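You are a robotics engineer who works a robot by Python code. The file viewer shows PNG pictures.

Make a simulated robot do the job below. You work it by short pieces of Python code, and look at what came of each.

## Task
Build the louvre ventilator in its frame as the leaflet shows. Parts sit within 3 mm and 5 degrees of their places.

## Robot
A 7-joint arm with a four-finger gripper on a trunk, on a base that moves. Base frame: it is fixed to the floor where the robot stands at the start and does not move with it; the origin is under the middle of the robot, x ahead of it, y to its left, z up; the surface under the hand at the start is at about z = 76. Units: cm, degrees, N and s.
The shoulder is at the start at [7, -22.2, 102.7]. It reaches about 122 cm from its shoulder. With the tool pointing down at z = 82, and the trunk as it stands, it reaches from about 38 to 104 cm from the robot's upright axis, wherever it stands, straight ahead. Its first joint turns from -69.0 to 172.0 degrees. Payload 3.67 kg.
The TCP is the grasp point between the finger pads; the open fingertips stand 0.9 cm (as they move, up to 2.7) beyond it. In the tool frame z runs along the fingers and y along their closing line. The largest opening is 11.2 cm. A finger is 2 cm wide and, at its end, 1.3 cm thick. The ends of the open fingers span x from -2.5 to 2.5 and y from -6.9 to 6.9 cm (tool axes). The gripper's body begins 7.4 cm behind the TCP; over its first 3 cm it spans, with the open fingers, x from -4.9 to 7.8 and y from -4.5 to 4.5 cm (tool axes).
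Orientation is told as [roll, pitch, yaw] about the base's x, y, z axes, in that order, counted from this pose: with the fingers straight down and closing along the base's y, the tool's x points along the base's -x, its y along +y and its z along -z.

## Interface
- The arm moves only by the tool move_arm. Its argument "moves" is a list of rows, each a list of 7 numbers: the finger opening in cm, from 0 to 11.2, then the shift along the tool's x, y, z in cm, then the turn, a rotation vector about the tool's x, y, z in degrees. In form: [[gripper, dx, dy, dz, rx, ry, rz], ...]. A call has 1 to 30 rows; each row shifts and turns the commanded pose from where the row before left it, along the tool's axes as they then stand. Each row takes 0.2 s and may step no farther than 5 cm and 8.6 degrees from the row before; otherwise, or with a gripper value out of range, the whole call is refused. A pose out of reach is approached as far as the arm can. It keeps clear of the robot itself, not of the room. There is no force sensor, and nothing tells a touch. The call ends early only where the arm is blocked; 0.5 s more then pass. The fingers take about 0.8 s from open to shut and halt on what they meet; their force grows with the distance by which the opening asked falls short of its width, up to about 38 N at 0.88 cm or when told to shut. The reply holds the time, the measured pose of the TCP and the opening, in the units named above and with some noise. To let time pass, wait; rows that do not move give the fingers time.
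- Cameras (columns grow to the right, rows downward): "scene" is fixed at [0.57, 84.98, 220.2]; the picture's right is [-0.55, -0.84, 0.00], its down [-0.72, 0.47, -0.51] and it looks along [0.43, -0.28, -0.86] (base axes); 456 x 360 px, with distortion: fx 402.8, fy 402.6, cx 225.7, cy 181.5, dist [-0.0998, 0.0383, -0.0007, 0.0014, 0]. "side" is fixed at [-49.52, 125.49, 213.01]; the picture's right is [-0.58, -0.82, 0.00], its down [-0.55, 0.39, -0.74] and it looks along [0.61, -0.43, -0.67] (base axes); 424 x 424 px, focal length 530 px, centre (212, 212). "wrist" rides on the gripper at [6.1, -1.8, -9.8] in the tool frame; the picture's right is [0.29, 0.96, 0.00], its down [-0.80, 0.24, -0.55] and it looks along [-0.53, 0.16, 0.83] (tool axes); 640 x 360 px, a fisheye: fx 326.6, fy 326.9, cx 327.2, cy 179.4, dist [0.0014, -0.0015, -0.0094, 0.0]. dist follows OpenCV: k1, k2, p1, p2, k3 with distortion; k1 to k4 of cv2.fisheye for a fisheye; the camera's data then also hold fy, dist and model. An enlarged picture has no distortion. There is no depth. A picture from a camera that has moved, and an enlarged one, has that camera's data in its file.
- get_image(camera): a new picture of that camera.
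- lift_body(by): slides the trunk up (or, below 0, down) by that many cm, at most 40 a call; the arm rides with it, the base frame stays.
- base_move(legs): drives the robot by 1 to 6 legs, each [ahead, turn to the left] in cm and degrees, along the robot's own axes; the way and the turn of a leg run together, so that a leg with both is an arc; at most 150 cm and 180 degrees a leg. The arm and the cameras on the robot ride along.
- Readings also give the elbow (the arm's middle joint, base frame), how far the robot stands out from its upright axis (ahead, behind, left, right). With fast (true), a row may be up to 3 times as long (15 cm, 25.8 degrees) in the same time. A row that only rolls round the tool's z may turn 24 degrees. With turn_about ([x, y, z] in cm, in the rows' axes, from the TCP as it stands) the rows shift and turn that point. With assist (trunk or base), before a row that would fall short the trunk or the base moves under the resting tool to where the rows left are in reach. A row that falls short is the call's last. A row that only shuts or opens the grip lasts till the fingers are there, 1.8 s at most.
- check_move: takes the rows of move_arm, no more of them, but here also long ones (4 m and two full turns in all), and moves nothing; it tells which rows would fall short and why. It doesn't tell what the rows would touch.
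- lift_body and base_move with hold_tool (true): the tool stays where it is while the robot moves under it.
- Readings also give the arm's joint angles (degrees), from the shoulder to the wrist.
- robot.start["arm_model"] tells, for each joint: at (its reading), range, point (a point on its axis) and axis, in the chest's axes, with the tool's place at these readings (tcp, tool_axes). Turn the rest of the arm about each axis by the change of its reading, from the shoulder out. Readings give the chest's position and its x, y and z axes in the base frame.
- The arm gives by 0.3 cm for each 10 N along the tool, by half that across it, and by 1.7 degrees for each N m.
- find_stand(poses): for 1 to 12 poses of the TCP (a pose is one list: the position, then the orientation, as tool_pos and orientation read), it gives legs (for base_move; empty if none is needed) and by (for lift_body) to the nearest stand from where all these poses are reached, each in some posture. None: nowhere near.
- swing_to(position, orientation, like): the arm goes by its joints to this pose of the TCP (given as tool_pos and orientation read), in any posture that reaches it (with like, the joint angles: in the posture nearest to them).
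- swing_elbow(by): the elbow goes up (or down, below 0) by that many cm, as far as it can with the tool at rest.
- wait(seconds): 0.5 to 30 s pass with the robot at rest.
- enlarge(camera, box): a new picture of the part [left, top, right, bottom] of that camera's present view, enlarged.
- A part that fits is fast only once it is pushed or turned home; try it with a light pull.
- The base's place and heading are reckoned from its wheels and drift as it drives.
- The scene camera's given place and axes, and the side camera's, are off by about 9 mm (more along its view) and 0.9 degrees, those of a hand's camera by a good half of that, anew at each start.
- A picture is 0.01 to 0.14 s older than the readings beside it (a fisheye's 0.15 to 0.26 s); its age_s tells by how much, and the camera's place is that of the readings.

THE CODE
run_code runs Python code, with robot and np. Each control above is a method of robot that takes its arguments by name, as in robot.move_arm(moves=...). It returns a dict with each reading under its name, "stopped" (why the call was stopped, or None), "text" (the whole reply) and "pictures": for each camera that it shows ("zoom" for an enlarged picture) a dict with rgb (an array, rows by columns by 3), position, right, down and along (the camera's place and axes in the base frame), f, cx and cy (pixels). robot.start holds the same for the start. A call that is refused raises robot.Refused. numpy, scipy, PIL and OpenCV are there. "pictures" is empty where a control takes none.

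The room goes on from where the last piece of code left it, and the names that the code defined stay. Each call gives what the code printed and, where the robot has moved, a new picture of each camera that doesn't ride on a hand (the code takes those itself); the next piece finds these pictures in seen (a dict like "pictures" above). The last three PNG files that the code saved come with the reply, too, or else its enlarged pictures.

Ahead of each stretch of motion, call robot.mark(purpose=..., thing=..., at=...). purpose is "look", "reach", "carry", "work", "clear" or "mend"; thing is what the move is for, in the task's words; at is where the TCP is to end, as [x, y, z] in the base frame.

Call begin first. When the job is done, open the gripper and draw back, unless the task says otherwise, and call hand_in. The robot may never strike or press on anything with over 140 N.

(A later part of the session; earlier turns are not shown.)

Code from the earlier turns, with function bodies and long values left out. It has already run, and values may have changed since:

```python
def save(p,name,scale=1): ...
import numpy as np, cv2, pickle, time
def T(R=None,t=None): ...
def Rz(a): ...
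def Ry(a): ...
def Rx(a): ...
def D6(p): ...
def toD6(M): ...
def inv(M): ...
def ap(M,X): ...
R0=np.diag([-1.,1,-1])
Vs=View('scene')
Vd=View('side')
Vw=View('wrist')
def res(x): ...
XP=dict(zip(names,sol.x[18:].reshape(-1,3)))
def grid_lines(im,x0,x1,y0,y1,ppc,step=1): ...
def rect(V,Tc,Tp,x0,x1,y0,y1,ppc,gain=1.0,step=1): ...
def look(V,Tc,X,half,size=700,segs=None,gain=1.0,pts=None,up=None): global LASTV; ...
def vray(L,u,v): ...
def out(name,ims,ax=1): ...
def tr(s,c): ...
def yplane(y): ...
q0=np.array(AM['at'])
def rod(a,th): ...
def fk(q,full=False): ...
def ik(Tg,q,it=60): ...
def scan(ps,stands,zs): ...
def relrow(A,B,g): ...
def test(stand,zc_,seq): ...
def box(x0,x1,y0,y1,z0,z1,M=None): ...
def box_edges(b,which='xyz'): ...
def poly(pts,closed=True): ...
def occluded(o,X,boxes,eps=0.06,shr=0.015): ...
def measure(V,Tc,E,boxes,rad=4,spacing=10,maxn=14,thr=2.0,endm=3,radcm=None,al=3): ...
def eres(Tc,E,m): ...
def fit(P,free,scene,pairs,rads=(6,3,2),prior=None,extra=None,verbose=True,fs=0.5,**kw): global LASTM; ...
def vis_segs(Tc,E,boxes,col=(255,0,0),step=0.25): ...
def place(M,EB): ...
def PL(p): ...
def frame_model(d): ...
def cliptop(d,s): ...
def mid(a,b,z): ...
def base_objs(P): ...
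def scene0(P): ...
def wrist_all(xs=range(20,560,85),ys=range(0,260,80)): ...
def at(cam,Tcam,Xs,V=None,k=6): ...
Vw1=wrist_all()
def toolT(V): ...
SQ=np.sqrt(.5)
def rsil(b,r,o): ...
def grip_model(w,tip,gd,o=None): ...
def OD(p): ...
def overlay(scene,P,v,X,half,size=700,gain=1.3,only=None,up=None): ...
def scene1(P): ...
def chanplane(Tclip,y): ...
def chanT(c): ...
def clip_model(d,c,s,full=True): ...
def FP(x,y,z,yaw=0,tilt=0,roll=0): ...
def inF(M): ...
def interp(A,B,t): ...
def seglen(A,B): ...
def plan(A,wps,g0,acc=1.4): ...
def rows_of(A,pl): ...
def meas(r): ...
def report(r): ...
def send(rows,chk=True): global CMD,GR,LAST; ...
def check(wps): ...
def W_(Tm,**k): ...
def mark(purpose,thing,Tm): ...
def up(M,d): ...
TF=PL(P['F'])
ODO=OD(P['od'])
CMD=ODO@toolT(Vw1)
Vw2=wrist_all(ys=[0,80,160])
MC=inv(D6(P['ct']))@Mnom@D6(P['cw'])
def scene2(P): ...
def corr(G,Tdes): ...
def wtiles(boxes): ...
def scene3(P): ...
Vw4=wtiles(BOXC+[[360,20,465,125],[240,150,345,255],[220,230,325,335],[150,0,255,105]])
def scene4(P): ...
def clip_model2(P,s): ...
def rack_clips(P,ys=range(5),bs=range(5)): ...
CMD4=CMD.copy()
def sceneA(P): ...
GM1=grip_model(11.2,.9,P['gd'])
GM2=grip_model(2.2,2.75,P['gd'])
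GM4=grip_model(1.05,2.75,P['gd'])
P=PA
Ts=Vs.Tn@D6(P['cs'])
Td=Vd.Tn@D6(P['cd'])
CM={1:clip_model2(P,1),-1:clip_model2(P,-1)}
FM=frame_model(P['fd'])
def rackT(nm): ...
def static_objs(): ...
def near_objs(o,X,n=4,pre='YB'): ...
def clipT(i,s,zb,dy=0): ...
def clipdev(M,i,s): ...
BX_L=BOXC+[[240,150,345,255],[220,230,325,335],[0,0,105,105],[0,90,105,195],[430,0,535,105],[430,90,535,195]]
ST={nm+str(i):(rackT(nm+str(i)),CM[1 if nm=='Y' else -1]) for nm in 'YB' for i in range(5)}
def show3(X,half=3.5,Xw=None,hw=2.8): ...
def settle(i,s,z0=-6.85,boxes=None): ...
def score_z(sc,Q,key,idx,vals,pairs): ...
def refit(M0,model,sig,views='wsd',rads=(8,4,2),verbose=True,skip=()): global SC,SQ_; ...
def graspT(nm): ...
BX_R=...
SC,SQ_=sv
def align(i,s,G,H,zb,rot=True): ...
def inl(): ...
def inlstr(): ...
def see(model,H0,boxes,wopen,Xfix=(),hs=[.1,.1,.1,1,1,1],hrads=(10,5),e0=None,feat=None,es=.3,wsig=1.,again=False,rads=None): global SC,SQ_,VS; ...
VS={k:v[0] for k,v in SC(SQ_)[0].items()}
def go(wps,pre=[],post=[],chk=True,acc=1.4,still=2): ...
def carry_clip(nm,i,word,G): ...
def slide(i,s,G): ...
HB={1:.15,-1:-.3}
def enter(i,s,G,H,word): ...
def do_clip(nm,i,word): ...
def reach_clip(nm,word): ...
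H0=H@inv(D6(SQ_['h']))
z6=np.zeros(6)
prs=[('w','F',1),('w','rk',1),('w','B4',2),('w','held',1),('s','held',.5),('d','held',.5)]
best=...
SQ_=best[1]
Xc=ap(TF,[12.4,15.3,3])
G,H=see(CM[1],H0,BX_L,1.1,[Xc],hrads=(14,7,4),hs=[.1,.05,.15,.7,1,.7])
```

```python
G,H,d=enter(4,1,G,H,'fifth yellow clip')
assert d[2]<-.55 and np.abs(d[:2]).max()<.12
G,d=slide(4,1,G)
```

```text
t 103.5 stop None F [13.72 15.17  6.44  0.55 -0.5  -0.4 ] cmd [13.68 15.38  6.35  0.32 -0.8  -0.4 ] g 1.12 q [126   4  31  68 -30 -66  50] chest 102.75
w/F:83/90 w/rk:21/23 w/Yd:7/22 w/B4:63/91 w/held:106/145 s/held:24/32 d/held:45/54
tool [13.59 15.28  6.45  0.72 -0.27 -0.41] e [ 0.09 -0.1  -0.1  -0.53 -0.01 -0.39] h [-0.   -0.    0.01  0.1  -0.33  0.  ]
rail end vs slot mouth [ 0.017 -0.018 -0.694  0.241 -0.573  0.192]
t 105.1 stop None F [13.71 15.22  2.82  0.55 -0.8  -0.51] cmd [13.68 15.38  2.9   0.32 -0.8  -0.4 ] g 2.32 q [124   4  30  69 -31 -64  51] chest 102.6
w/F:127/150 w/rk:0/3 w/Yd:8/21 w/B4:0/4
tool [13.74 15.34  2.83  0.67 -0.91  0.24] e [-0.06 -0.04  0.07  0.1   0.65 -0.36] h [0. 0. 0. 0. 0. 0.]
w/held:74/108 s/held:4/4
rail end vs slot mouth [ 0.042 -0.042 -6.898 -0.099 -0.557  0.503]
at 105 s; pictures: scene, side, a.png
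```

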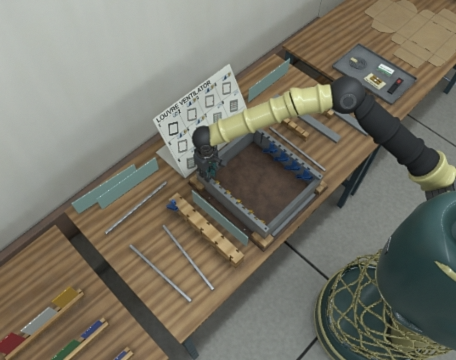

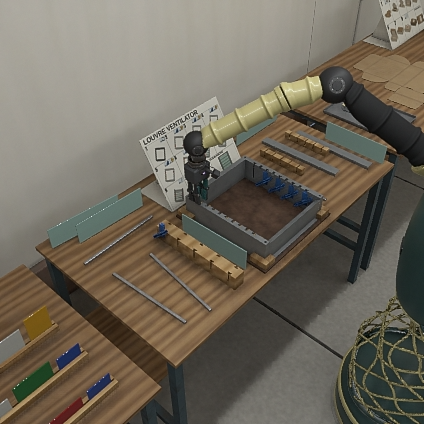

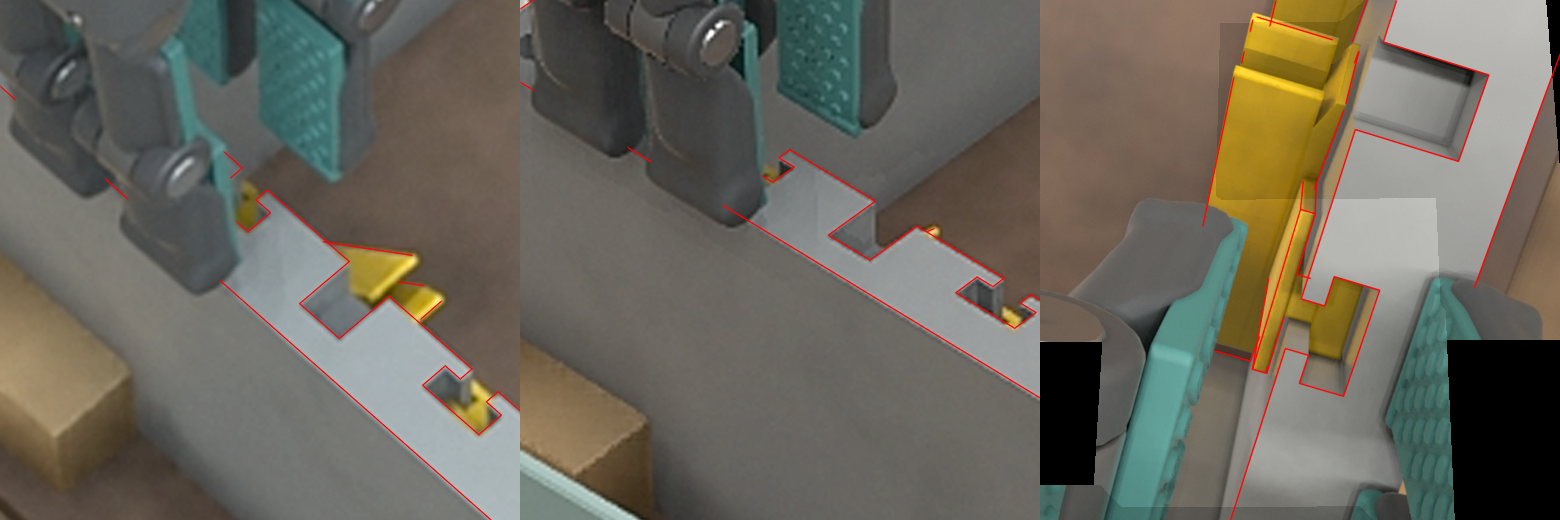

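```python
ST['Ye']=(clipT(4,1,-6.84)@D6(np.array([.02,-.03,0,.35,-.15,0])),CM[1])
def carry_clip(nm,i,word,G):
    s=1 if nm[0]=='Y' else -1
    H=inv(G)@ST[nm][0];H[:3,:3]=R0;H[1,3]=s*.29
    H=H@D6(np.array([0,0,0,HB[s],0,0]))
    Th=T(None,TF[:3,:3]@[.0,.04,0])@clipT(i,s,.6,.16)@inv(H);mark('carry',word,Th);zt=10.7;A=CMD.copy()
    go([W_(up(A,3.9),v=1.8,r=.2),W_(up(A,zt-inF(A)[2]),r=2.2),W_(up(Th,zt-inF(Th)[2]),r=1.5),W_(Th,v=1.6)],pre=[0],still=3)
    del ST[nm]
    Xc=ap(TF,[(i-2)*6.2,s*15.3,3])
    G,H=see(CM[s],H,BX_L if s>0 else BX_R,1.1,[Xc],hrads=(14,7,4),hs=[.1,.05,.15,.7,1,.7]);clipdev(G@H,i,s)
    show3(Xc,4.5,ap(G,[2.3,0,3.5]),3);return G,H
GB=[.08,-.0,-.1]
do_clip('B4',4,'fifth blue clip')
```

```text
t 108.0 stop None F [16.79 31.8  -0.4  -0.05 -0.1  -0.1 ] cmd [16.99 31.94 -0.54 -0.    0.    0.  ] g 2.32 q [105 -13  31  27 -27 -80  47] chest 102.7
w/F:14/14 w/rk:6/8 w/B4:120/189
tool [16.74 31.94 -0.38 -0.03  0.05 -0.18] e [ 0.25 -0.01 -0.16 -0.05 -0.18  0.03] h [0. 0. 0. 0. 0. 0.]
grasp error [ 0.17 -0.01 -0.06 -0.05 -0.18  0.03]
t 113.2 stop None F [ 13.44 -15.37   7.81   0.05   0.6    0.  ] cmd [ 13.54 -15.11   7.76   0.     0.3    0.  ] g 1.1 q [142  28  20  92 -39 -60  42] chest 102.68
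w/F:128/140 w/rk:8/8 w/Bd:7/11 w/held:117/182 s/held:51/54 d/held:65/78
tool [ 13.42 -15.29   7.77   0.     0.58  -0.09] e [ 0.12 -0.18 -0.01 -0.28 -0.09 -0.  ] h [-0.06 -0.01  0.07  0.14  0.13  0.2 ]
rail end vs slot mouth [-0.174  0.059  0.682  0.416  0.036  0.206]
rail end vs slot mouth [-0.174  0.059  0.682  0.416  0.036  0.206]
t 114.9 stop None F [ 13.63 -15.31   6.22  -0.15   0.     0.1 ] cmd [ 13.71 -15.12   6.28  -0.2   -0.12  -0.04] g 1.1 q [140  28  20  92 -40 -60  43] chest 102.63
w/F:122/126 w/rk:0/2 w/Bd:7/11 w/held:115/167 s/held:49/53 d/held:66/77
tool [ 13.67 -15.31   6.23  -0.01  -0.01  -0.02] e [ 0.04 -0.18  0.04 -0.1   0.01 -0.19] h [ 0.    0.   -0.01 -0.11  0.18 -0.03]
rail end vs slot mouth [ 0.047 -0.041 -0.865 -0.278  0.287  0.162]
t 116.6 stop None F [ 13.52 -15.4    2.98  -0.05   0.1   -0.1 ] cmd [ 13.71 -15.12   3.04  -0.2   -0.12  -0.04] g 2.35 q [138  28  19  93 -41 -57  43] chest 102.63
w/F:148/154 w/Bd:4/10
tool [ 13.69 -15.26   2.99  -0.04   0.15  -0.29] e [ 0.02 -0.13  0.05 -0.27 -0.25 -0.16] h [0. 0. 0. 0. 0. 0.]
w/held:50/52 s/held:49/49 d/held:69/75
rail end vs slot mouth [ 0.058  0.013 -6.859 -0.331 -0.071  0.168]
at 117 s; pictures: scene, side, a.png
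```

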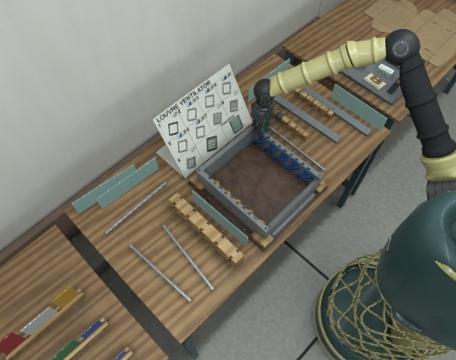

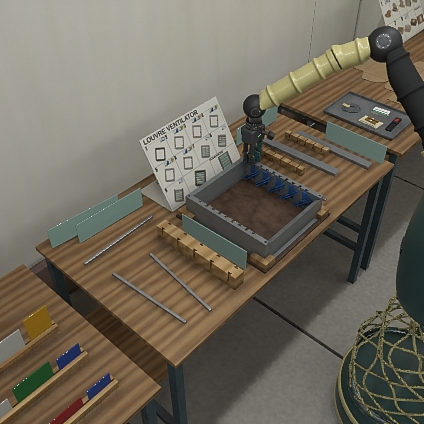

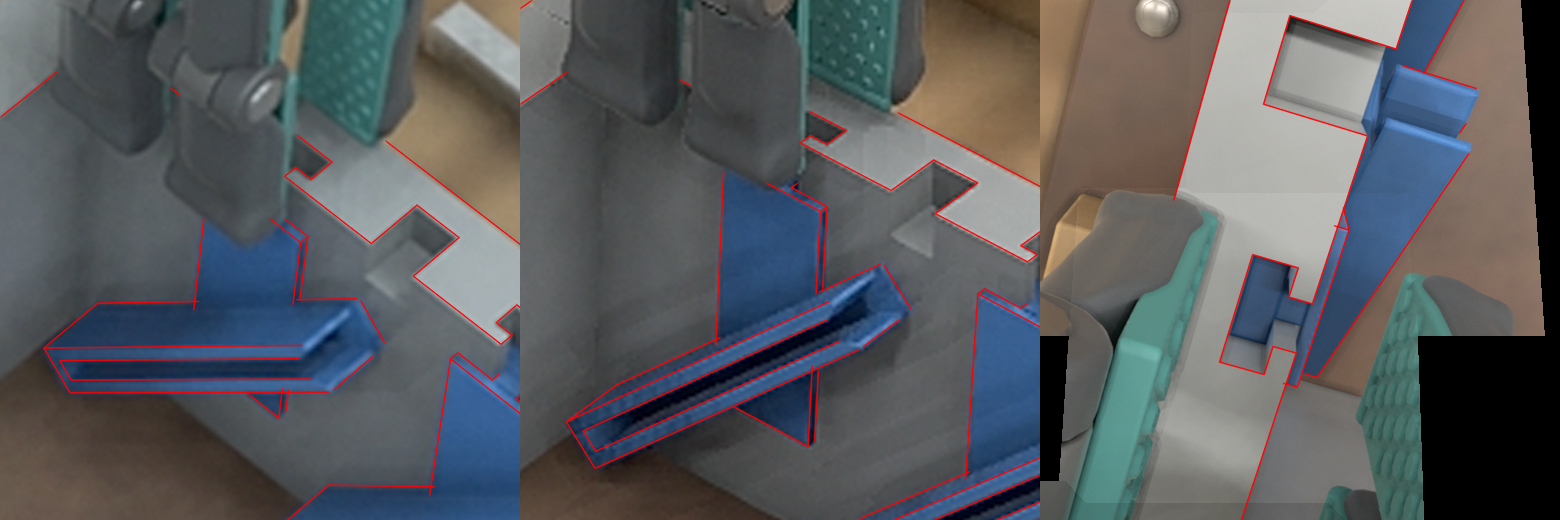

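```python
lib10=r'''
def cbox(L,t,Hh,c,o,axes=(0,2)):
    """silhouette of a chamfered box centred at 0, seen from o"""
    h=np.array([L,t,Hh])/2;E=[]
    for k in axes:
        i,j=[q for q in range(3) if q!=k]
        pts=np.array([(a*(h[i]-ci),b*(h[j]-cj)) for a in(-1,1) for b in(-1,1) for ci,cj in((0,c),(c,0))])
        v=-np.array([o[i],o[j]]);d=pts+v;ang=np.arctan2(v[0]*d[:,1]-v[1]*d[:,0],d@v)
        for m in(np.argmin(ang),np.argmax(ang)):
            p=np.zeros(3);p[i],p[j]=pts[m];q=p.copy();p[k]=-h[k]+2*c;q[k]=h[k]-2*c;E.append(np.array([p,q]))
    return E,[(np.eye(4),h-c*.6)]
def split(E,n):
    return [np.array([a+(b-a)*k/n,a+(b-a)*(k+1)/n]) for a,b in E for k in range(n)]
def pmodel(M,fn,Tc): return place(M,fn(ap(inv(M),Tc[:3,3])))
'''
open('lib10.py','w').write(lib10);exec(lib10)
def slat_fn(sd):
    def fn(o):
        E,B=cbox(*sd,o);return split(E[:2],4)+E[2:],B
    return fn
S0={'A':(34.5,-45,90),'B':(-5.8,-61.7,0),'C':(40.6,46.7,84),'D':(36.2,38.4,87.8),'E':(-.9,23.2,2.1)}
TF0=T(Rz(12.25),[63.48,28.46,86.4])
for k,(a,b) in dict(A=('A_tr','A_tl'),B=('B_tn','B_tf'),C=('C_tr','C_tl'),D=('D_tr','D_tl'),E=('E_tn','E_tf')).items():
    p,q=ap(inv(TF0),[XP[a],XP[b]]);S0[k]=np.r_[(p+q)[:2]/2,np.degrees(np.arctan2(*(q-p)[[1,0]]))]
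PS=dict(sd=[28.9,.4,8.8,.1],ztF=-9.95,**{'s'+k:v for k,v in S0.items()})
camsS={'s':(Vs,Ts),'d':(Vd,Td),'w':(Vw,Vw.Tn@D6(P['cw'])),'w1':(Vw1,ODO@Vw1.Tn@D6(P['cw'])),'w2':(Vw2,ODO@toolT(Vw2)@D6(P['e2'])@MC),'w4':(Vw4,CMD4@D6(P['e4'])@MC)}
def slatT(Q,k): p=Q['s'+k];return TF@T(Rz(p[2]),[p[0],p[1],Q['ztF']+Q['sd'][2]/2])
occ={'F':place(TF,FM),'rk':static_objs()['rk'],'G0@w':place(toolT(Vw),GM1),'G1@w1':place(ODO@toolT(Vw1),GM1),'G2@w2':place(ODO@toolT(Vw2)@D6(P['e2']),GM2),'G4@w4':place(CMD4@D6(P['e4']),GM4)}
for i in range(5): occ['Y%d'%i]=place(rackT('Y%d'%i),CM[1])
SP=[(v,k) for v in 'sd' for k in 'ABCDE']+[('w','A'),('w','B'),('w1','E'),('w1','D'),('w1','C'),('w2','E'),('w4','E')]
def sceneS(Q):
    o=dict(occ);fn=slat_fn(Q['sd'])
    for v,k in SP: o['%s%s@%s'%(k,v,v)]=pmodel(slatT(Q,k),fn,camsS[v][1])
    return camsS,o
prs=[(v,'%s%s@%s'%(k,v,v),.5 if v in 'sd' else 1.5) for v,k in SP]
PS=fit(PS,dict(sd=[.3,.1,.3,.05],ztF=.3,**{'s'+k:[.3,.3,.5] for k in S0}),sceneS,prs[:10],rads=(6,3),verbose=False)
PS=fit(PS,dict(sd=[.3,.1,.3,.05],ztF=.3,**{'s'+k:[.3,.3,.5] for k in S0}),sceneS,prs,rads=(10,5,3,2));print(inlstr())
out('a.png',[np.hstack([overlay(sceneS,PS,'w2',ap(TF,[-14,22.7,-3]),3,600),overlay(sceneS,PS,'w1',ap(TF,[12,23.5,-4]),5,600)]),np.hstack([overlay(sceneS,PS,'d',ap(TF,[38,42,-5]),22,600),overlay(sceneS,PS,'s',ap(TF,[-5.8,-61.7,-5]),17,600)])],0)
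```

```text
s/As:56:0.44 s/Bs:69:0.18 s/Cs:52:0.58 s/Ds:82:0.39 s/Es:82:0.13 d/Ad:65:0.50 d/Bd:81:0.15 d/Cd:64:0.51 d/Dd:95:0.39 d/Ed:66:0.12 w/Aw:119:0.44 w/Bw:19:0.99 w1/Ew1:126:0.38 w1/Dw1:57:0.60 w1/Cw1:0:0.00 w2/Ew2:27:0.23 w4/Ew4:42:0.18
   sd [29.152  0.418  8.91   0.083] +- [0.009 0.008 0.015 0.009]
   ztF -10.057022325530811 +- [0.009]
   sA [ 34.467 -45.061  89.947] +- [0.004 0.008 0.022]
   sB [ -5.845 -61.721  -0.303] +- [0.007 0.006 0.031]
   sC [40.827 46.786 82.81 ] +- [0.006 0.009 0.034]
   sD [36.564 38.534 87.378] +- [0.004 0.006 0.022]
   sE [-0.799 23.323  1.967] +- [0.003 0.002 0.012]
s/As@s:48/58 s/Bs@s:69/69 s/Cs@s:34/54 s/Ds@s:81/82 s/Es@s:82/82 d/Ad@d:64/65 d/Bd@d:81/81 d/Cd@d:48/66 d/Dd@d:90/95 d/Ed@d:65/66 w/Aw@w:118/120 w/Bw@w:10/19 w1/Ew1@w1:124/126 w1/Dw1@w1:52/57 w2/Ew2@w2:27/28 w4/Ew4@w4:37/42
at 117 s; pictures: a.png
```

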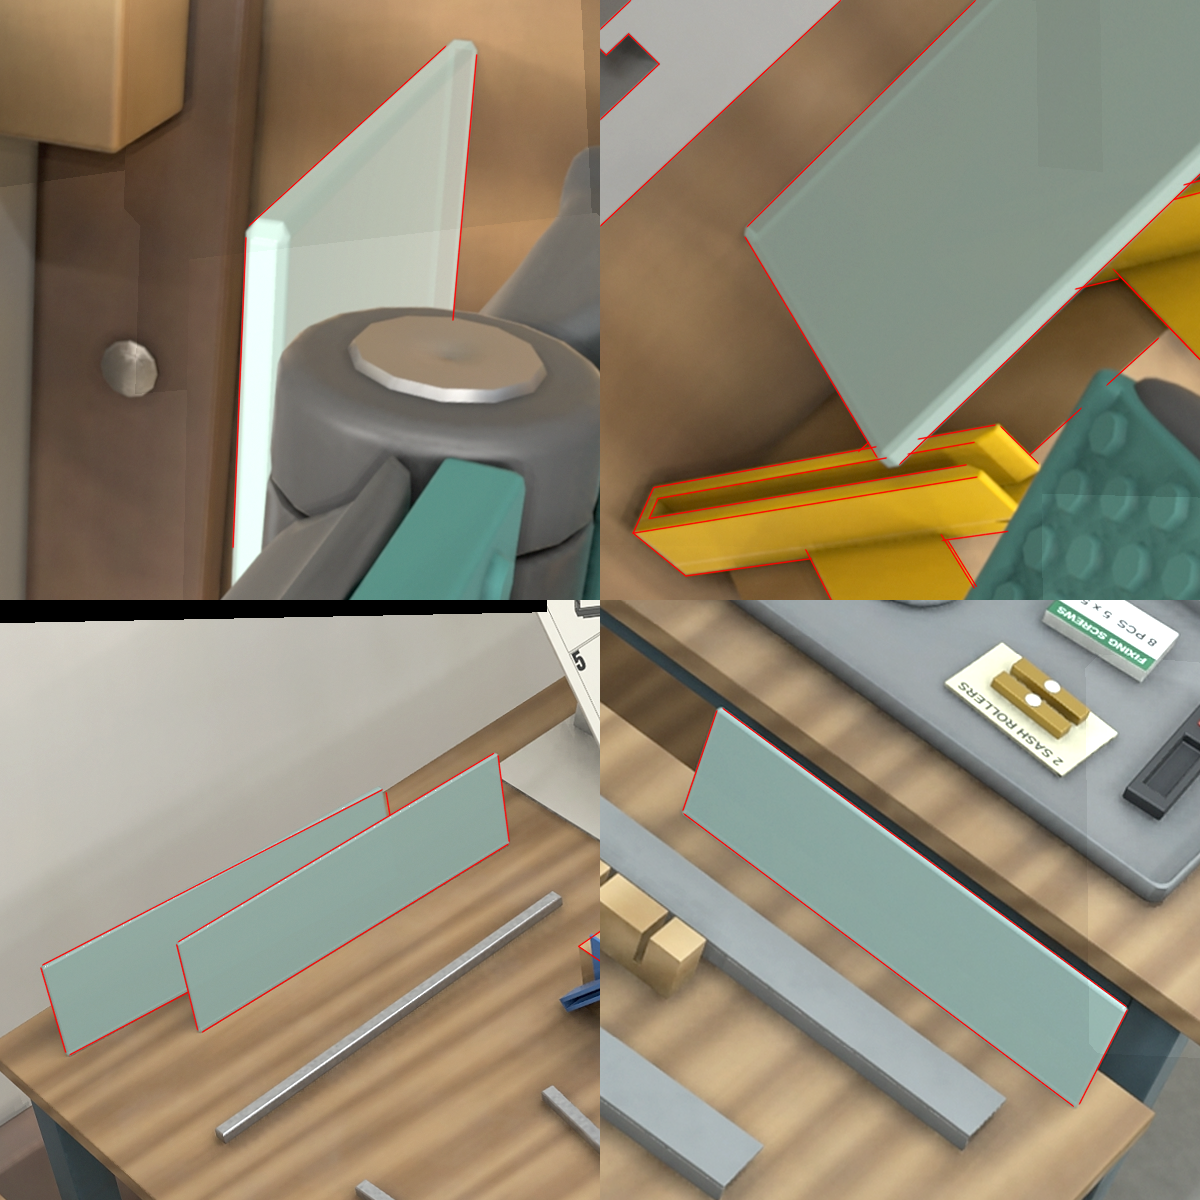

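```python
SD=np.array([29.17,.41,8.93,.083]);ZT=-10.06;N0=-2.82;ZC=-1.04
SL={k:slatT(PS,k) for k in 'ABCDE'}
def slatHome(i,sb=7.28,dn=0):
    """slat pose with its lower edge at s=sb; slat axes: x along length (=+y of frame), z up the slope"""
    s=sb-SD[2]/2;n=N0+dn
    return TF@T(Ry(-45)@Rz(90),[(i-2)*6.2+(s+n)*SQ,0,ZC+(n-s)*SQ])
def slatGrip(depth,off=0): return T(R0,[off,0,SD[2]/2-depth+2.7])   # tool in slat frame
print(inF(slatHome(0,-4.9)@slatGrip(1.5)),inF(slatHome(0,2.7)@slatGrip(1.5)),inF(slatHome(1)@slatGrip(2)))
def tst(dz,seq):
    return check([W_(up(p,-dz)) for p in seq])
gA=SL['A']@slatGrip(1.5);gB=SL['B']@slatGrip(2);gE=SL['E']@slatGrip(2)
for dz in(0,15,22,28,34):
    print(dz,'A',tst(dz,[up(CMD,3+dz),up(gA,4),gA,up(gA,12),FP(10,-38,13,90,10),up(slatHome(0,-4.9)@slatGrip(1.5),3),slatHome(0,-4.9)@slatGrip(1.5),slatHome(0,2.7)@slatGrip(1.5),
      up(slatHome(0,-1)@slatGrip(1.5),3),up(gB,6),gB,up(gB,12),slatHome(1,-4.9)@slatGrip(2),slatHome(1)@slatGrip(2),slatHome(1,2)@slatGrip(2),up(gE,6),gE,up(gE,12),slatHome(2,-4.9)@slatGrip(2),slatHome(2)@slatGrip(2)]))
```

```text
[-25.02  -0.     7.59  90.     0.   -45.  ] [-19.65  -0.     2.22  90.     0.   -45.  ] [ -9.86  -0.    -1.37  90.     0.   -45.  ]
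0 A would fall short: row 6, 7, 10, 11, 12, 13 (row 6: joint 4 at its end (1 is at the shoulder); short by 8.2 cm and 6.0 degrees; another posture of the arm reaches the last pose; with assist the robot looks for a place from which the rows are in reach)
15 A would fall short: row 6, 7, 8, 10, 11, 12, 13 (row 6: joint 4 at its end (1 is at the shoulder); short by 17.4 cm and 12.0 degrees; another posture of the arm reaches the last pose; with assist the robot looks for a place from which the rows are in reach)
Traceback (most recent call last):
  File "code63", line 14, in <module>
    print(dz,'A',tst(dz,[up(CMD,3+dz),up(gA,4),gA,up(gA,12),FP(10,-38,13,90,10),up(slatHome(0,-4.9)@slatGrip(1.5),3),slatHome(0,-4.9)@slatGrip(1.5),slatHome(0,2.7)@slatGrip(1.5),
                 ~~~^^^^^^^^^^^^^^^^^^^^^^^^^^^^^^^^^^^^^^^^^^^^^^^^^^^^^^^^^^^^^^^^^^^^^^^^^^^^^^^^^^^^^^^^^^^^^^^^^^^^^^^^^^^^^^^^^^^^^^^^^^^^^^^^^^^^^^^^^^^^^^^^^^^^^^^^^^^^^^
  File "code63", line 11, in tst
    return check([W_(up(p,-dz)) for p in seq])
Refused: row 20 goes too far
at 117 s; pictures: scene, side
```

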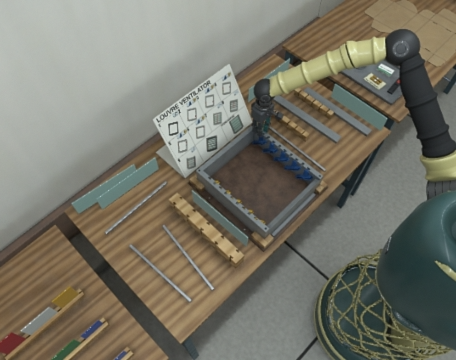

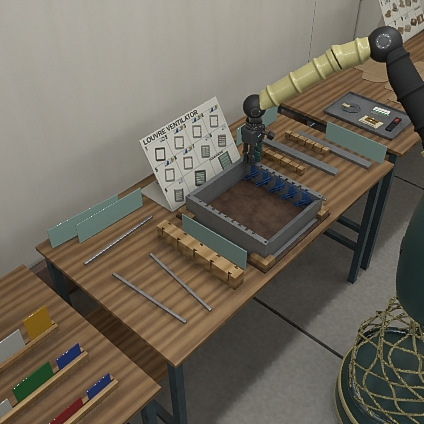

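```python
h0=slatHome(0,-4.9)@slatGrip(1.5)
for dz in(22,27,31,35):
    print(dz,'A',tst(dz,[up(CMD,3+dz),up(gA,4),gA,up(gA,12),FP(10,-38,13,90,10),up(h0,3),h0,slatHome(0,2.7)@slatGrip(1.5)]))
    print(dz,'B',tst(dz,[up(CMD,3+dz),up(gB,6),gB,up(gB,12),slatHome(1,-4.9)@slatGrip(2),slatHome(1)@slatGrip(2),slatHome(1,2)@slatGrip(2),up(gE,6),gE,up(gE,12),slatHome(2,-4.9)@slatGrip(2),slatHome(2)@slatGrip(2)]))
r=LAST;print(r['robot x, y, heading'],r['trunk travel left (down, up)'])
Tb=ODO@T(Rz(r['robot x, y, heading'][2]),r['robot x, y, heading'][:2]+[0]);print(toD6(inv(TF)@Tb))
for zc_ in(125,130,134,138):
    print(zc_,[np.round(ik(inv(Tb@T(None,[0,0,zc_]))@p,q0)[0]) for p in(h0,gA)])
```

```text
22 A would fall short: row 6 (row 6: joint 4 at its end (1 is at the shoulder); short by 13.9 cm and 9.0 degrees; another posture of the arm reaches the last pose; with assist the robot looks for a place from which the rows are in reach)
22 B would fall short: row 5 (row 5: joint 4 at its end (1 is at the shoulder); short by 28.8 cm and 45.0 degrees; another posture of the arm reaches the last pose; with assist the robot looks for a place from which the rows are in reach)
27 A every row is in reach
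27 B every row is in reach
31 A every row is in reach
31 B every row is in reach
35 A every row is in reach
35 B every row is in reach
[-3.65, -1.07, 34.3] [-47.5, 36.5]
[-72.33 -14.76 -86.08   0.     0.    21.35]
125 [array([ 120.,   -2.,   41.,  141.,   56.,   80., -101.]), array([103.,  37.,  15.,  47., -27., -57., -86.])]
130 [array([114.,  -3.,  38., 139.,  52.,  82., -99.]), array([ 98.,  36.,  17.,  44., -26., -56., -87.])]
134 [array([108.,  -3.,  36., 136.,  48.,  84., -99.]), array([ 93.,  36.,  19.,  40., -25., -56., -88.])]
138 [array([103.,  -4.,  34., 133.,  45.,  85., -98.]), array([ 87.,  35.,  21.,  34., -24., -56., -90.])]
at 117 s; pictures: scene, side
```

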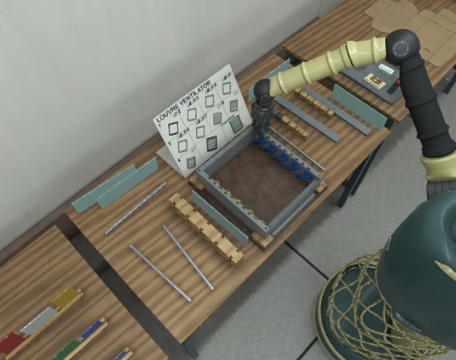

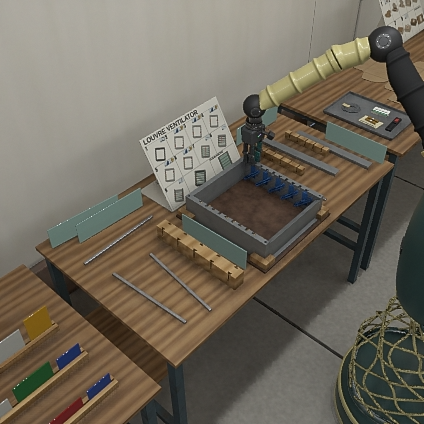

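```python
lib11=r'''
def see2(fn,M0,boxes,wopen,Xfix,hs,held=True,feat=None,es=.3,hrads=(10,5),wsig=2.,again=False,views='wsd',extra_occ=None):
    """fn(o): view dependent model; M0: expected world pose at the commanded tool pose. Returns the tool's and the part's world poses."""
    global SC,SQ_,VS
    if not again:
        VS={'w':wtiles(boxes)}
        if len(Xfix): VS['s']=at('scene',Ts,Xfix);VS['d']=at('side',Td,Xfix)
    vs=VS;V=vs['w'];so=static_objs();C=CMD.copy();gm=grip_model(max(wopen-.05,.1),2.75 if wopen<4 else 2.5,P['gd']);z6=np.zeros(6)
    def cams_(Q):
        cams={'w':(V,C@D6(Q['e'])@MC)}
        if 's' in vs: cams['s']=(vs['s'],Ts);cams['d']=(vs['d'],Td)
        return cams
    st={'G':C,'M':M0}
    def sc(Q):
        cams=cams_(Q);o=dict(so);o['G']=place(C@D6(Q['e']),gm);M=st['M']@D6(Q['h'])
        for v in cams: o['P%s@%s'%(v,v)]=pmodel(M,fn,cams[v][1])
        return cams,o
    ft=[('w',k,1. if k in('F','rk') else 2.) for k in (feat if feat is not None else ['F']+near_objs(so,C[:3,3],10))]
    Q=dict(e=z6,h=z6)
    if ft:
        best=None
        for ei,rd in [(z6,(30,14,6,3)),(z6,(14,7,3)),(toD6(inv(C)@ODO@toolT(V)),(30,14,6,3))]:
            Q=fit(dict(e=ei,h=z6),dict(e=es),sc,ft,rads=rd,verbose=False,spacing=9,prior=dict(e=z6));n=inl()
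            if best is None or n>best[0]: best=(n,Q,inlstr())
        Q=best[1];print(best[2])
    G=C@D6(Q['e'])
    if held: st['M']=G@inv(C)@M0
    hp=[(v,'P%s@%s'%(v,v),wsig if v=='w' else .5) for v in views if v in vs]
    best=None
    for rd in [hrads,(4,3),(16,8,4)]:
        Q2=fit(Q,dict(h=hs),sc,hp,rads=tuple(rd)+(2,),verbose=False,spacing=7);n=inl()
        if best is None or n>best[0]: best=(n,Q2,inlstr(),LASTM[3]['h'])
    Q=best[1];SC,SQ_=sc,Q;M=st['M']@D6(Q['h'])
    print(best[2].replace('@w','').replace('@s','').replace('@d',''),'sd',best[3]);print('tool',inF(G),'e',Q['e'],'h',Q['h'])
    return G,M
def slatdev(M,i):
    """lower edge: s along the slope, n off the channel's middle, y along the length, at the left, middle and right; tilt"""
    A=inv(slatHome(i,0));pts=ap(A@M,[[SD[0]/2,0,-SD[2]/2],[0,0,-SD[2]/2],[-SD[0]/2,0,-SD[2]/2]])
    s=-(pts[:,2]+SD[2]/2);n=-pts[:,1];d=toD6(A@M)
    with np.printoptions(precision=3): print('s(L,M,R)',s,'n',n,'y %.3f'%pts[1,0],'tilt %.2f'%d[3])
    return s,n,pts[1,0],d[3]
def slatX(M): return ap(M,[[-11.5,0,0],[0,0,0],[11.5,0,0]])
'''
open('lib11.py','w').write(lib11);exec(lib11)
SFN=slat_fn(SD)
SBOX=([],[(np.eye(4),SD[:3]/2)])
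ST.pop('slatE')
for k in 'BCDE': ST['slat'+k]=(SL[k],SBOX)
for i in range(5):
    for s,c in((1,'Y'),(-1,'B')): ST[c+'abcde'[i]]=(clipT(i,s,-6.84)@D6(np.array([.03,-s*.03,0,s*.3,-.12,0])),CM[s])
mark('reach','first slat',gA)
go([W_(up(CMD,3.5),r=2.5,g=2.6),W_(up(gA,5.5),r=3.,g=3.2),W_(gA,v=1.6)],still=3)
BX_S=[[235,0,340,105],[290,0,395,105],[260,80,365,185],[240,150,345,255],[220,230,325,335]]
w=robot.get_image(camera='wrist')['pictures']['wrist']; save(w,'b.png',1.5)
G,M=see2(SFN,SL['A'],BX_S+[[20,120,125,225],[430,0,535,105],[520,90,625,195],[520,200,625,305]],3.2,slatX(SL['A']),[.1,.1,.02,.1,.02,.1],held=False,feat=[],views='sd')
out('a.png',[overlay(SC,SQ_,v,ap(M,[0,0,3]),17,520) for v in 'sd']+[overlay(SC,SQ_,'w',ap(G,[1,0,1]),6,520)])
```

```text
t 121.5 stop None F [ 34.52 -45.24  -0.13  89.85   0.     0.1 ] cmd [ 34.47 -45.06   0.06  89.95   0.     0.  ] g 3.14 q [117  46  34  52 -53 -77 -76] chest 102.64
s/Ps:77/78 d/Pd:80/84 sd [0.02 0.01 0.02 0.05 0.02 0.02]
tool [ 34.47 -45.06   0.06  89.95   0.     0.  ] e [0. 0. 0. 0. 0. 0.] h [-0.1  -0.09 -0.03 -0.23 -0.01  0.05]
at 122 s; pictures: scene, side, b.png, a.png
```

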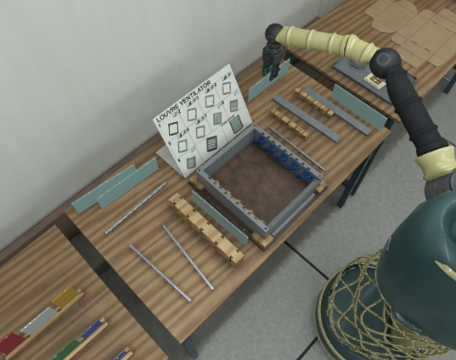

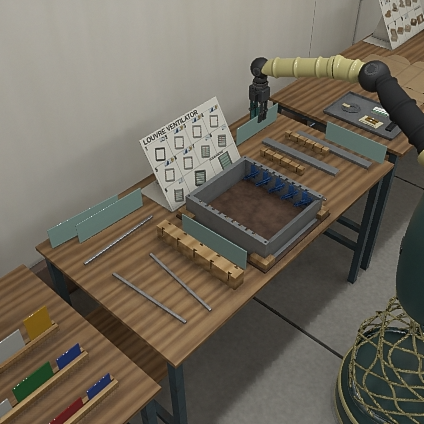

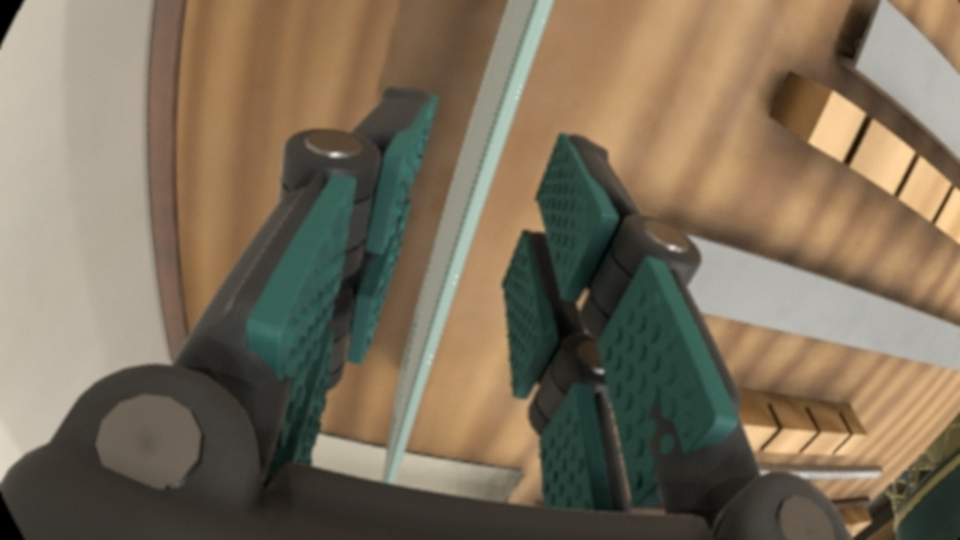

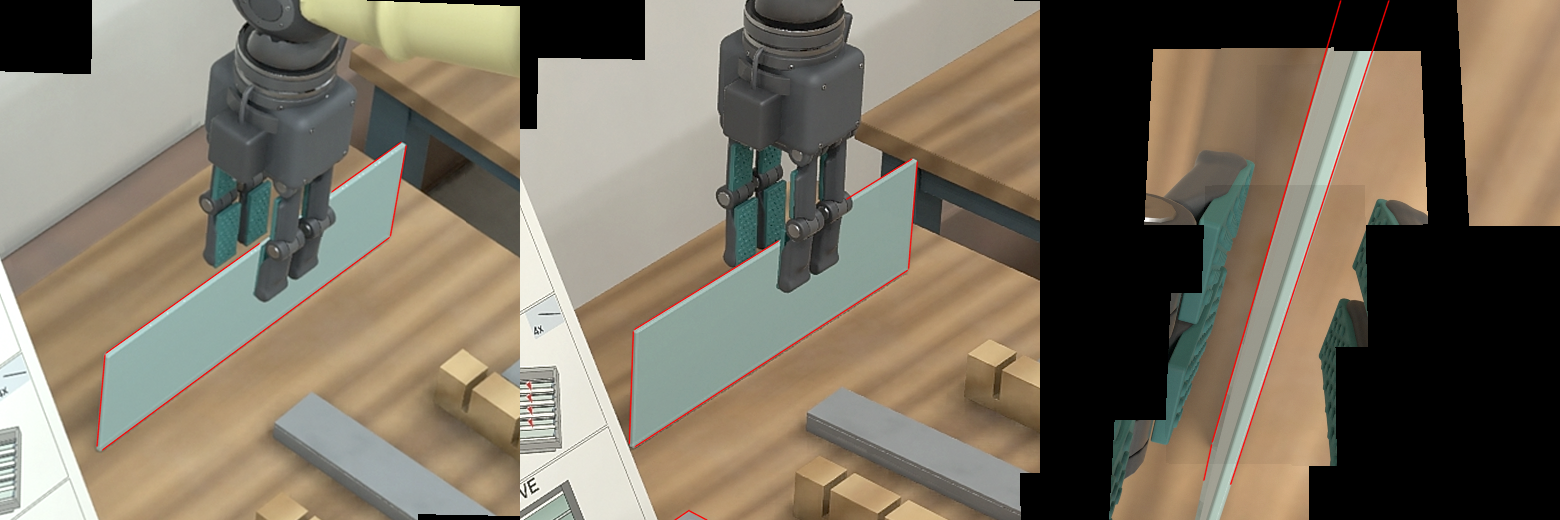

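```python
HS=inv(CMD)@SL['A']   # slat in tool frame
hov=slatHome(0,-5.0)@inv(HS)
mark('carry','first slat',hov)
send([[0,0,0,0,0,0,0]])
r=robot.lift_body(by=31);CMD=up(CMD,31);report(r);print(r['trunk travel left (down, up)'],r['stopped'])
wps=[W_(up(hov,4),r=3.5),W_(hov,v=1.6)]
print(check(wps))
Tb=ODO@T(Rz(r['robot x, y, heading'][2]),r['robot x, y, heading'][:2]+[0]);q=np.array(r['joint angles'])
for B,g in plan(CMD,wps,0)[::2]:
    c=ap(inv(TF)@B@HS,[[SD[0]/2,0,-SD[2]/2],[-SD[0]/2,0,-SD[2]/2]]);print(inF(B),c.ravel())
```

```text
t 122.3 stop None F [ 34.5  -45.23  -0.03  89.85   0.     0.1 ] cmd [ 34.47 -45.06   0.06  89.95   0.     0.  ] g 0.4 q [117  46  34  52 -53 -77 -76] chest 102.64
t 126.5 stop None F [ 34.51 -45.2   30.79  89.85   0.1    0.2 ] cmd [ 34.47 -45.06  31.06  89.95   0.     0.  ] g 0.4 q [117  46  35  52 -53 -77 -76] chest 133.63
[-78.5, 5.5] None
every row is in reach
[ 33.91 -44.64  30.88  89.95  -0.    -0.42] [ 34.   -30.06  20.75  33.97 -59.23  20.75]
[ 29.69 -41.45  29.51  89.95  -0.    -3.61] [ 30.34 -26.86  19.4   30.32 -56.03  19.4 ]
[ 23.05 -36.43  27.35  89.96  -0.    -8.62] [ 24.58 -21.84  17.33  24.56 -51.01  17.33]
[ 16.4  -31.39  25.18  89.96  -0.   -13.65] [ 18.8  -16.81  15.34  18.78 -45.98  15.33]
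[  9.75 -26.36  23.01  89.97  -0.01 -18.67] [ 13.   -11.78  13.42  12.99 -40.95  13.41]
[  3.1  -21.33  20.85  89.97  -0.01 -23.7 ] [  7.18  -6.75  11.57   7.16 -35.92  11.57]
[ -3.55 -16.3   18.68  89.98  -0.   -28.73] [  1.32  -1.71   9.8    1.31 -30.88   9.8 ]
[-10.2  -11.26  16.51  89.99  -0.   -33.75] [ -4.57   3.32   8.09  -4.58 -25.85   8.09]
[-16.86  -6.23  14.35  89.99  -0.   -38.78] [-10.51   8.35   6.45 -10.51 -20.82   6.45]
[-22.    -2.34  12.67  90.    -0.   -42.66] [-15.14  12.25   5.22 -15.14 -16.92   5.22]
[-24.25  -0.64  11.25  90.    -0.   -44.37] [-17.17  13.95   4.01 -17.17 -15.22   4.01]
[-25.09  -0.     8.39  90.    -0.   -45.  ] [-17.93  14.58   1.22 -17.93 -14.59   1.22]
at 126 s; pictures: scene, side
```

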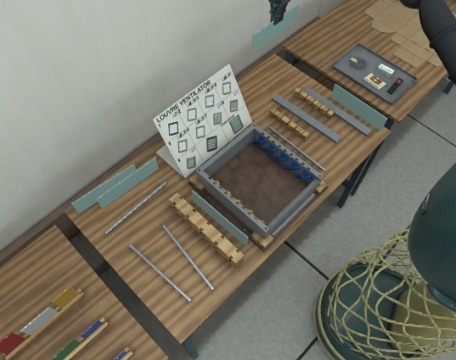

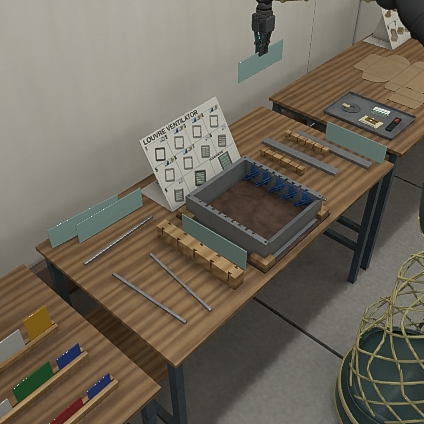

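```python
wps[0]['v']=3.8
go(wps,still=3,chk=False)
w=robot.get_image(camera='wrist')['pictures']['wrist']; save(w,'b.png',1.5)
```

```text
t 132.9 stop None F [-25.16  -0.02   7.53  89.82  -0.03 -44.9 ] cmd [-25.09   0.     7.66  90.     0.   -45.  ] g 0.4 q [ 102    5   41  136 -135  -92   74] chest 133.81
at 133 s; pictures: scene, side, b.png
```

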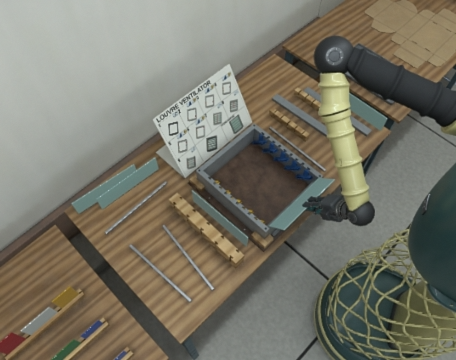

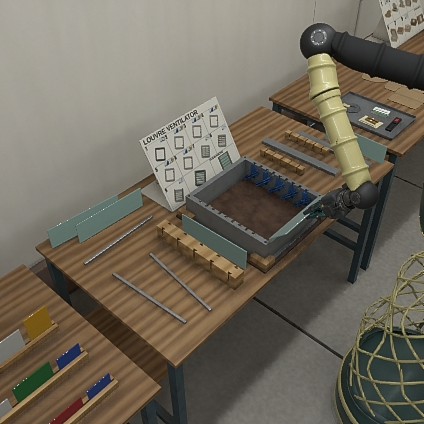

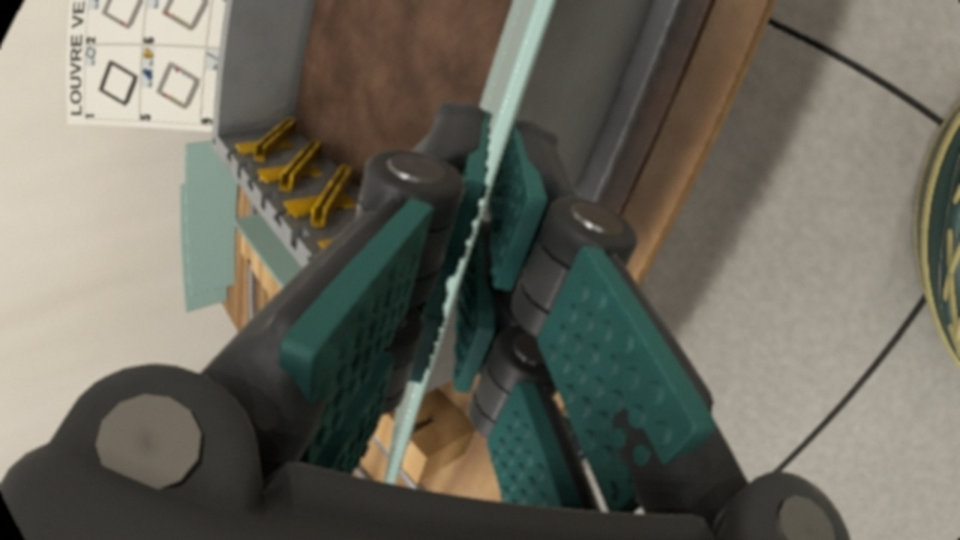

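```python
BX_I=[[290,0,395,105],[235,0,340,105],[130,0,235,105],[130,60,235,165],[150,110,255,215],[215,230,320,335]]
def see_slat(i,M0,hs=[.15,.1,.15,1,.5,.5],again=False,w=.4,held=True,hrads=(10,5)):
    G,M=see2(SFN,M0,BX_I,w,slatX(M0),hs,held=held,again=again,hrads=hrads)
    slatdev(M,i)
    out('a.png',[np.hstack([overlay(SC,SQ_,v,ap(M,[x,0,-3]),4.5,400,gain=1.5) for v in 'sd' for x in(13.5,-13.5)]),np.hstack([overlay(SC,SQ_,'w',ap(G,[1,0,4]),5,400),overlay(SC,SQ_,'w',ap(TF,[5,14,-3]),12,400)]+[overlay(SC,SQ_,v,ap(M,[0,0,0]),17,400) for v in 'sd'])],0)
    return G,M
G,M=see_slat(0,CMD@HS)
```

```text
w/F:112/116 w/Yc:72/98 w/Yd:21/113 w/Ye:74/106
w/Pw:0/22 s/Ps:115/115 d/Pd:87/87 sd [0.01 0.01 0.01 0.03 0.06 0.02]
tool [-25.12   0.03   7.71  89.95   0.08 -44.86] e [-0.03 -0.01 -0.05 -0.14 -0.08  0.05] h [-0.03  0.11  0.13  0.88 -0.06 -0.11]
s(L,M,R) [-5.218 -5.182 -5.146] n [-0.157 -0.199 -0.24 ] y 0.021 tilt 1.03
at 133 s; pictures: a.png
```

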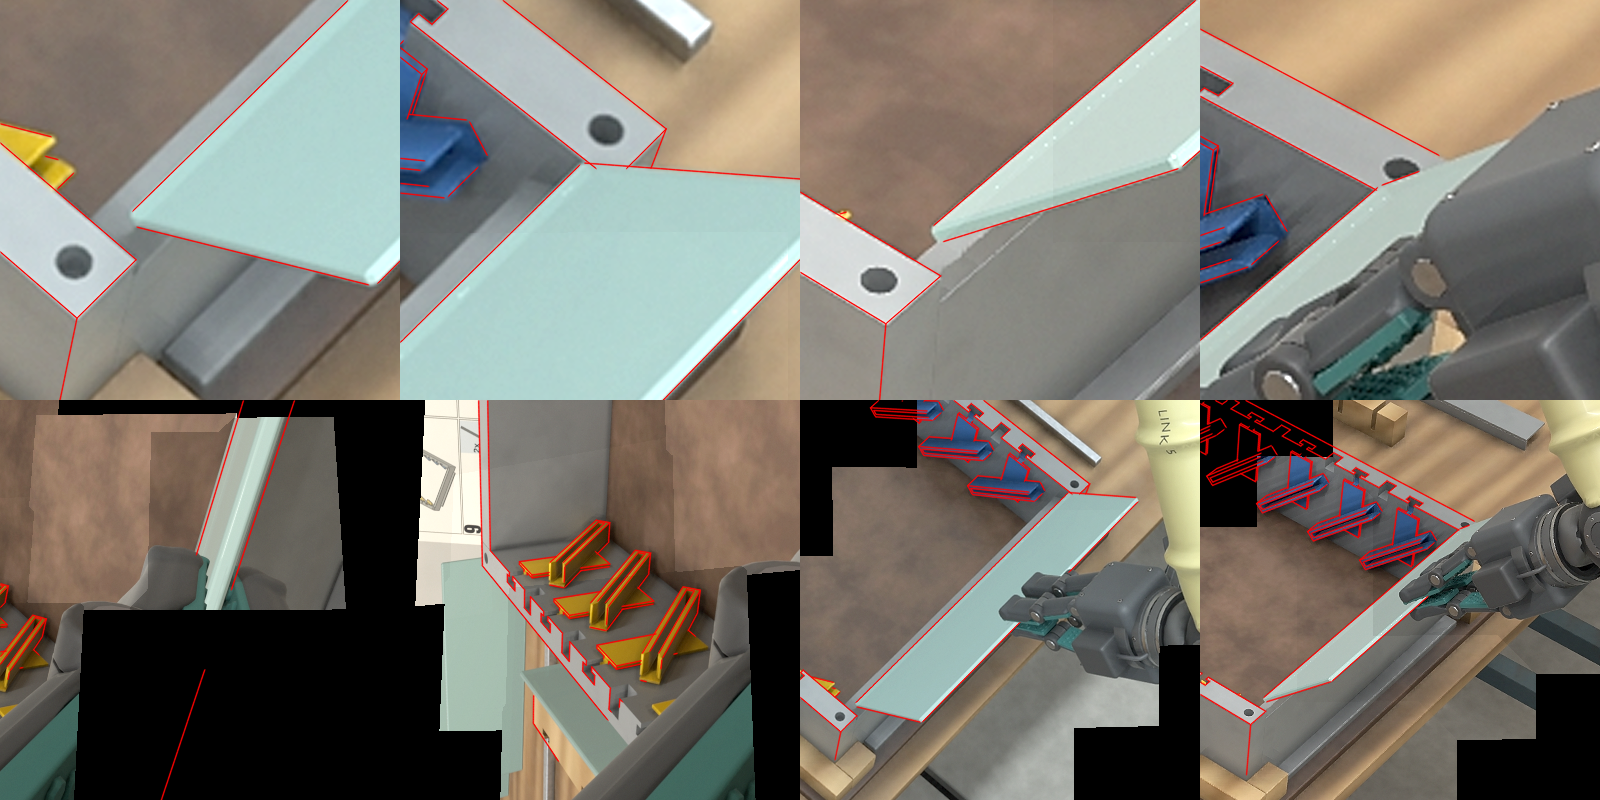

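```python
def joint(hs=[.15,.1,.15,1,.5,.5],feat=('F','Ya','Yb','Yc','Yd','Ye'),wsig=1.,rads=(14,8,4,2)):
    global SQ_
    M0=None
    prs=[('w',k,1. if k=='F' else 2.) for k in feat]+[('w','Pw@w',wsig),('s','Ps@s',.5),('d','Pd@d',.5)]
    Q=fit(SQ_,dict(e=.3,h=hs),SC,prs,rads=rads,verbose=False,spacing=7,prior=dict(e=np.zeros(6),h=np.zeros(6)));print(inlstr(),Q['e'],Q['h'],LASTM[3])
    return Q
Mb=M@inv(D6(SQ_['h']))
Q=dict(SQ_)
Q=fit(Q,dict(e=[0.001,.2,.001,.01,.01,.2]),SC,[('w','Pw@w',1)],rads=(25,10,4),verbose=False,spacing=7);print(inlstr(),Q['e'])
sv=SQ_;SQ_=Q;Q=joint(rads=(10,5,3,2));slatdev(Mb@D6(Q['h']),0)
print(toD6(inv(HS)@inv(CMD@D6(Q['e']))@Mb@D6(Q['h'])))
out('a.png',[overlay(SC,Q,'w',ap(G,[3,0,4]),3,700),overlay(SC,Q,'w',ap(TF,[8,14,-3]),8,700)]);SQ_=sv
```

```text
w/Pw@w:13/19 [-0.03  0.09 -0.05 -0.15 -0.08 -0.15]
w/F:123/131 w/Yc:93/105 w/Yd:22/120 w/Ye:74/115 w/Pw@w:17/22 s/Ps@s:115/115 d/Pd@d:88/88 [-0.    0.07 -0.1  -0.11 -0.13  0.18] [-0.03  0.12  0.13  0.77 -0.07 -0.13] {'e': array([0.04, 0.01, 0.03, 0.03, 0.05, 0.02]), 'h': array([0.01, 0.01, 0.01, 0.03, 0.06, 0.02])}
s(L,M,R) [-5.217 -5.18  -5.142] n [-0.147 -0.193 -0.239] y 0.019 tilt 0.91
[-0.01  0.04  0.08  0.81 -0.02  0.  ]
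at 133 s; pictures: a.png
```

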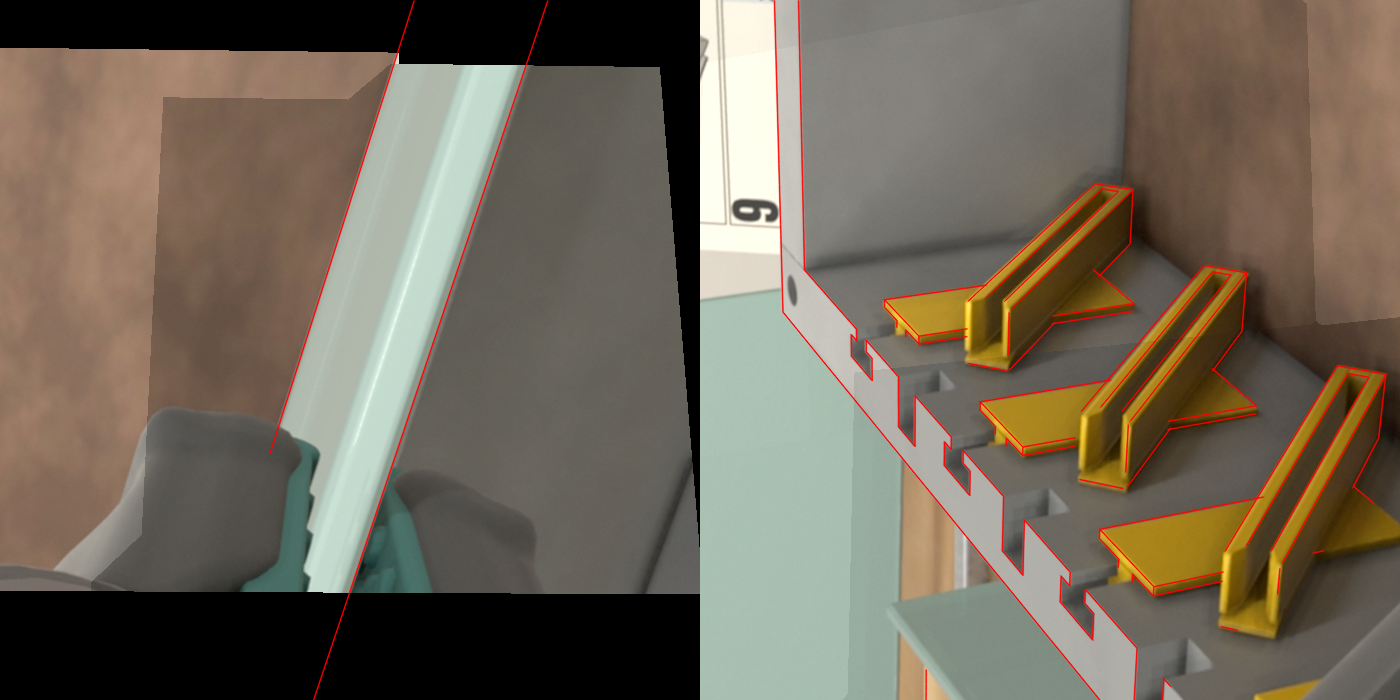

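```python
M=Mb@D6(Q['h'])
def slat_to(i,M,sbs,v=1.0,dn=0,post=[],still=3):
    wps=[W_(slatHome(i,sb,dn)@inv(M)@CMD,v=v,r=.6) for sb in sbs]
    Mexp=slatHome(i,sbs[-1],dn);go(wps,still=still,post=post);return Mexp
def see_slat(i,M0,hs=[.15,.1,.15,1,.5,.5],again=False,w=.4,held=True,hrads=(10,5)):
    G,M=see2(SFN,M0,BX_I,w,slatX(M0),hs,held=False,again=again,hrads=hrads,views='sd')
    slatdev(M,i)
    out('a.png',[np.hstack([overlay(SC,SQ_,v,ap(M,[x,0,-3]),4.5,400,gain=1.5) for v in 'sd' for x in(13.5,-13.5)]),np.hstack([overlay(SC,SQ_,'w',ap(G,[1,0,4]),5,400),overlay(SC,SQ_,'w',ap(TF,[(i-2)*6.2+6,14,-3]),12,400)]+[overlay(SC,SQ_,v,ap(M,[0,0,0]),17,400) for v in 'sd'])],0)
    return G,M
Me=slat_to(0,M,[-3.9,-1.7],v=1.2)
G,M=see_slat(0,Me)
```

```text
t 134.4 stop None F [-22.56  -0.12   5.12  90.04   0.04 -45.8 ] cmd [-22.61   0.01   5.23  90.18  -0.15 -45.91] g 0.4 q [ 101    6   38  133 -138  -90   73] chest 133.78
w/F:104/107 w/Yc:51/83 w/Yd:21/115 w/Ye:68/109
s/Ps:112/113 d/Pd:84/84 sd [0.01 0.01 0.01 0.04 0.06 0.02]
tool [-22.63  -0.12   5.21  89.96   0.11 -45.73] e [ 0.13  0.02 -0.   -0.19 -0.26  0.22] h [-0.04 -0.01 -0.03  0.1  -0.18 -0.17]
s(L,M,R) [-1.711 -1.665 -1.62 ] n [ 0.044  0.001 -0.042] y -0.026 tilt 0.10
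at 134 s; pictures: scene, side, a.png
```

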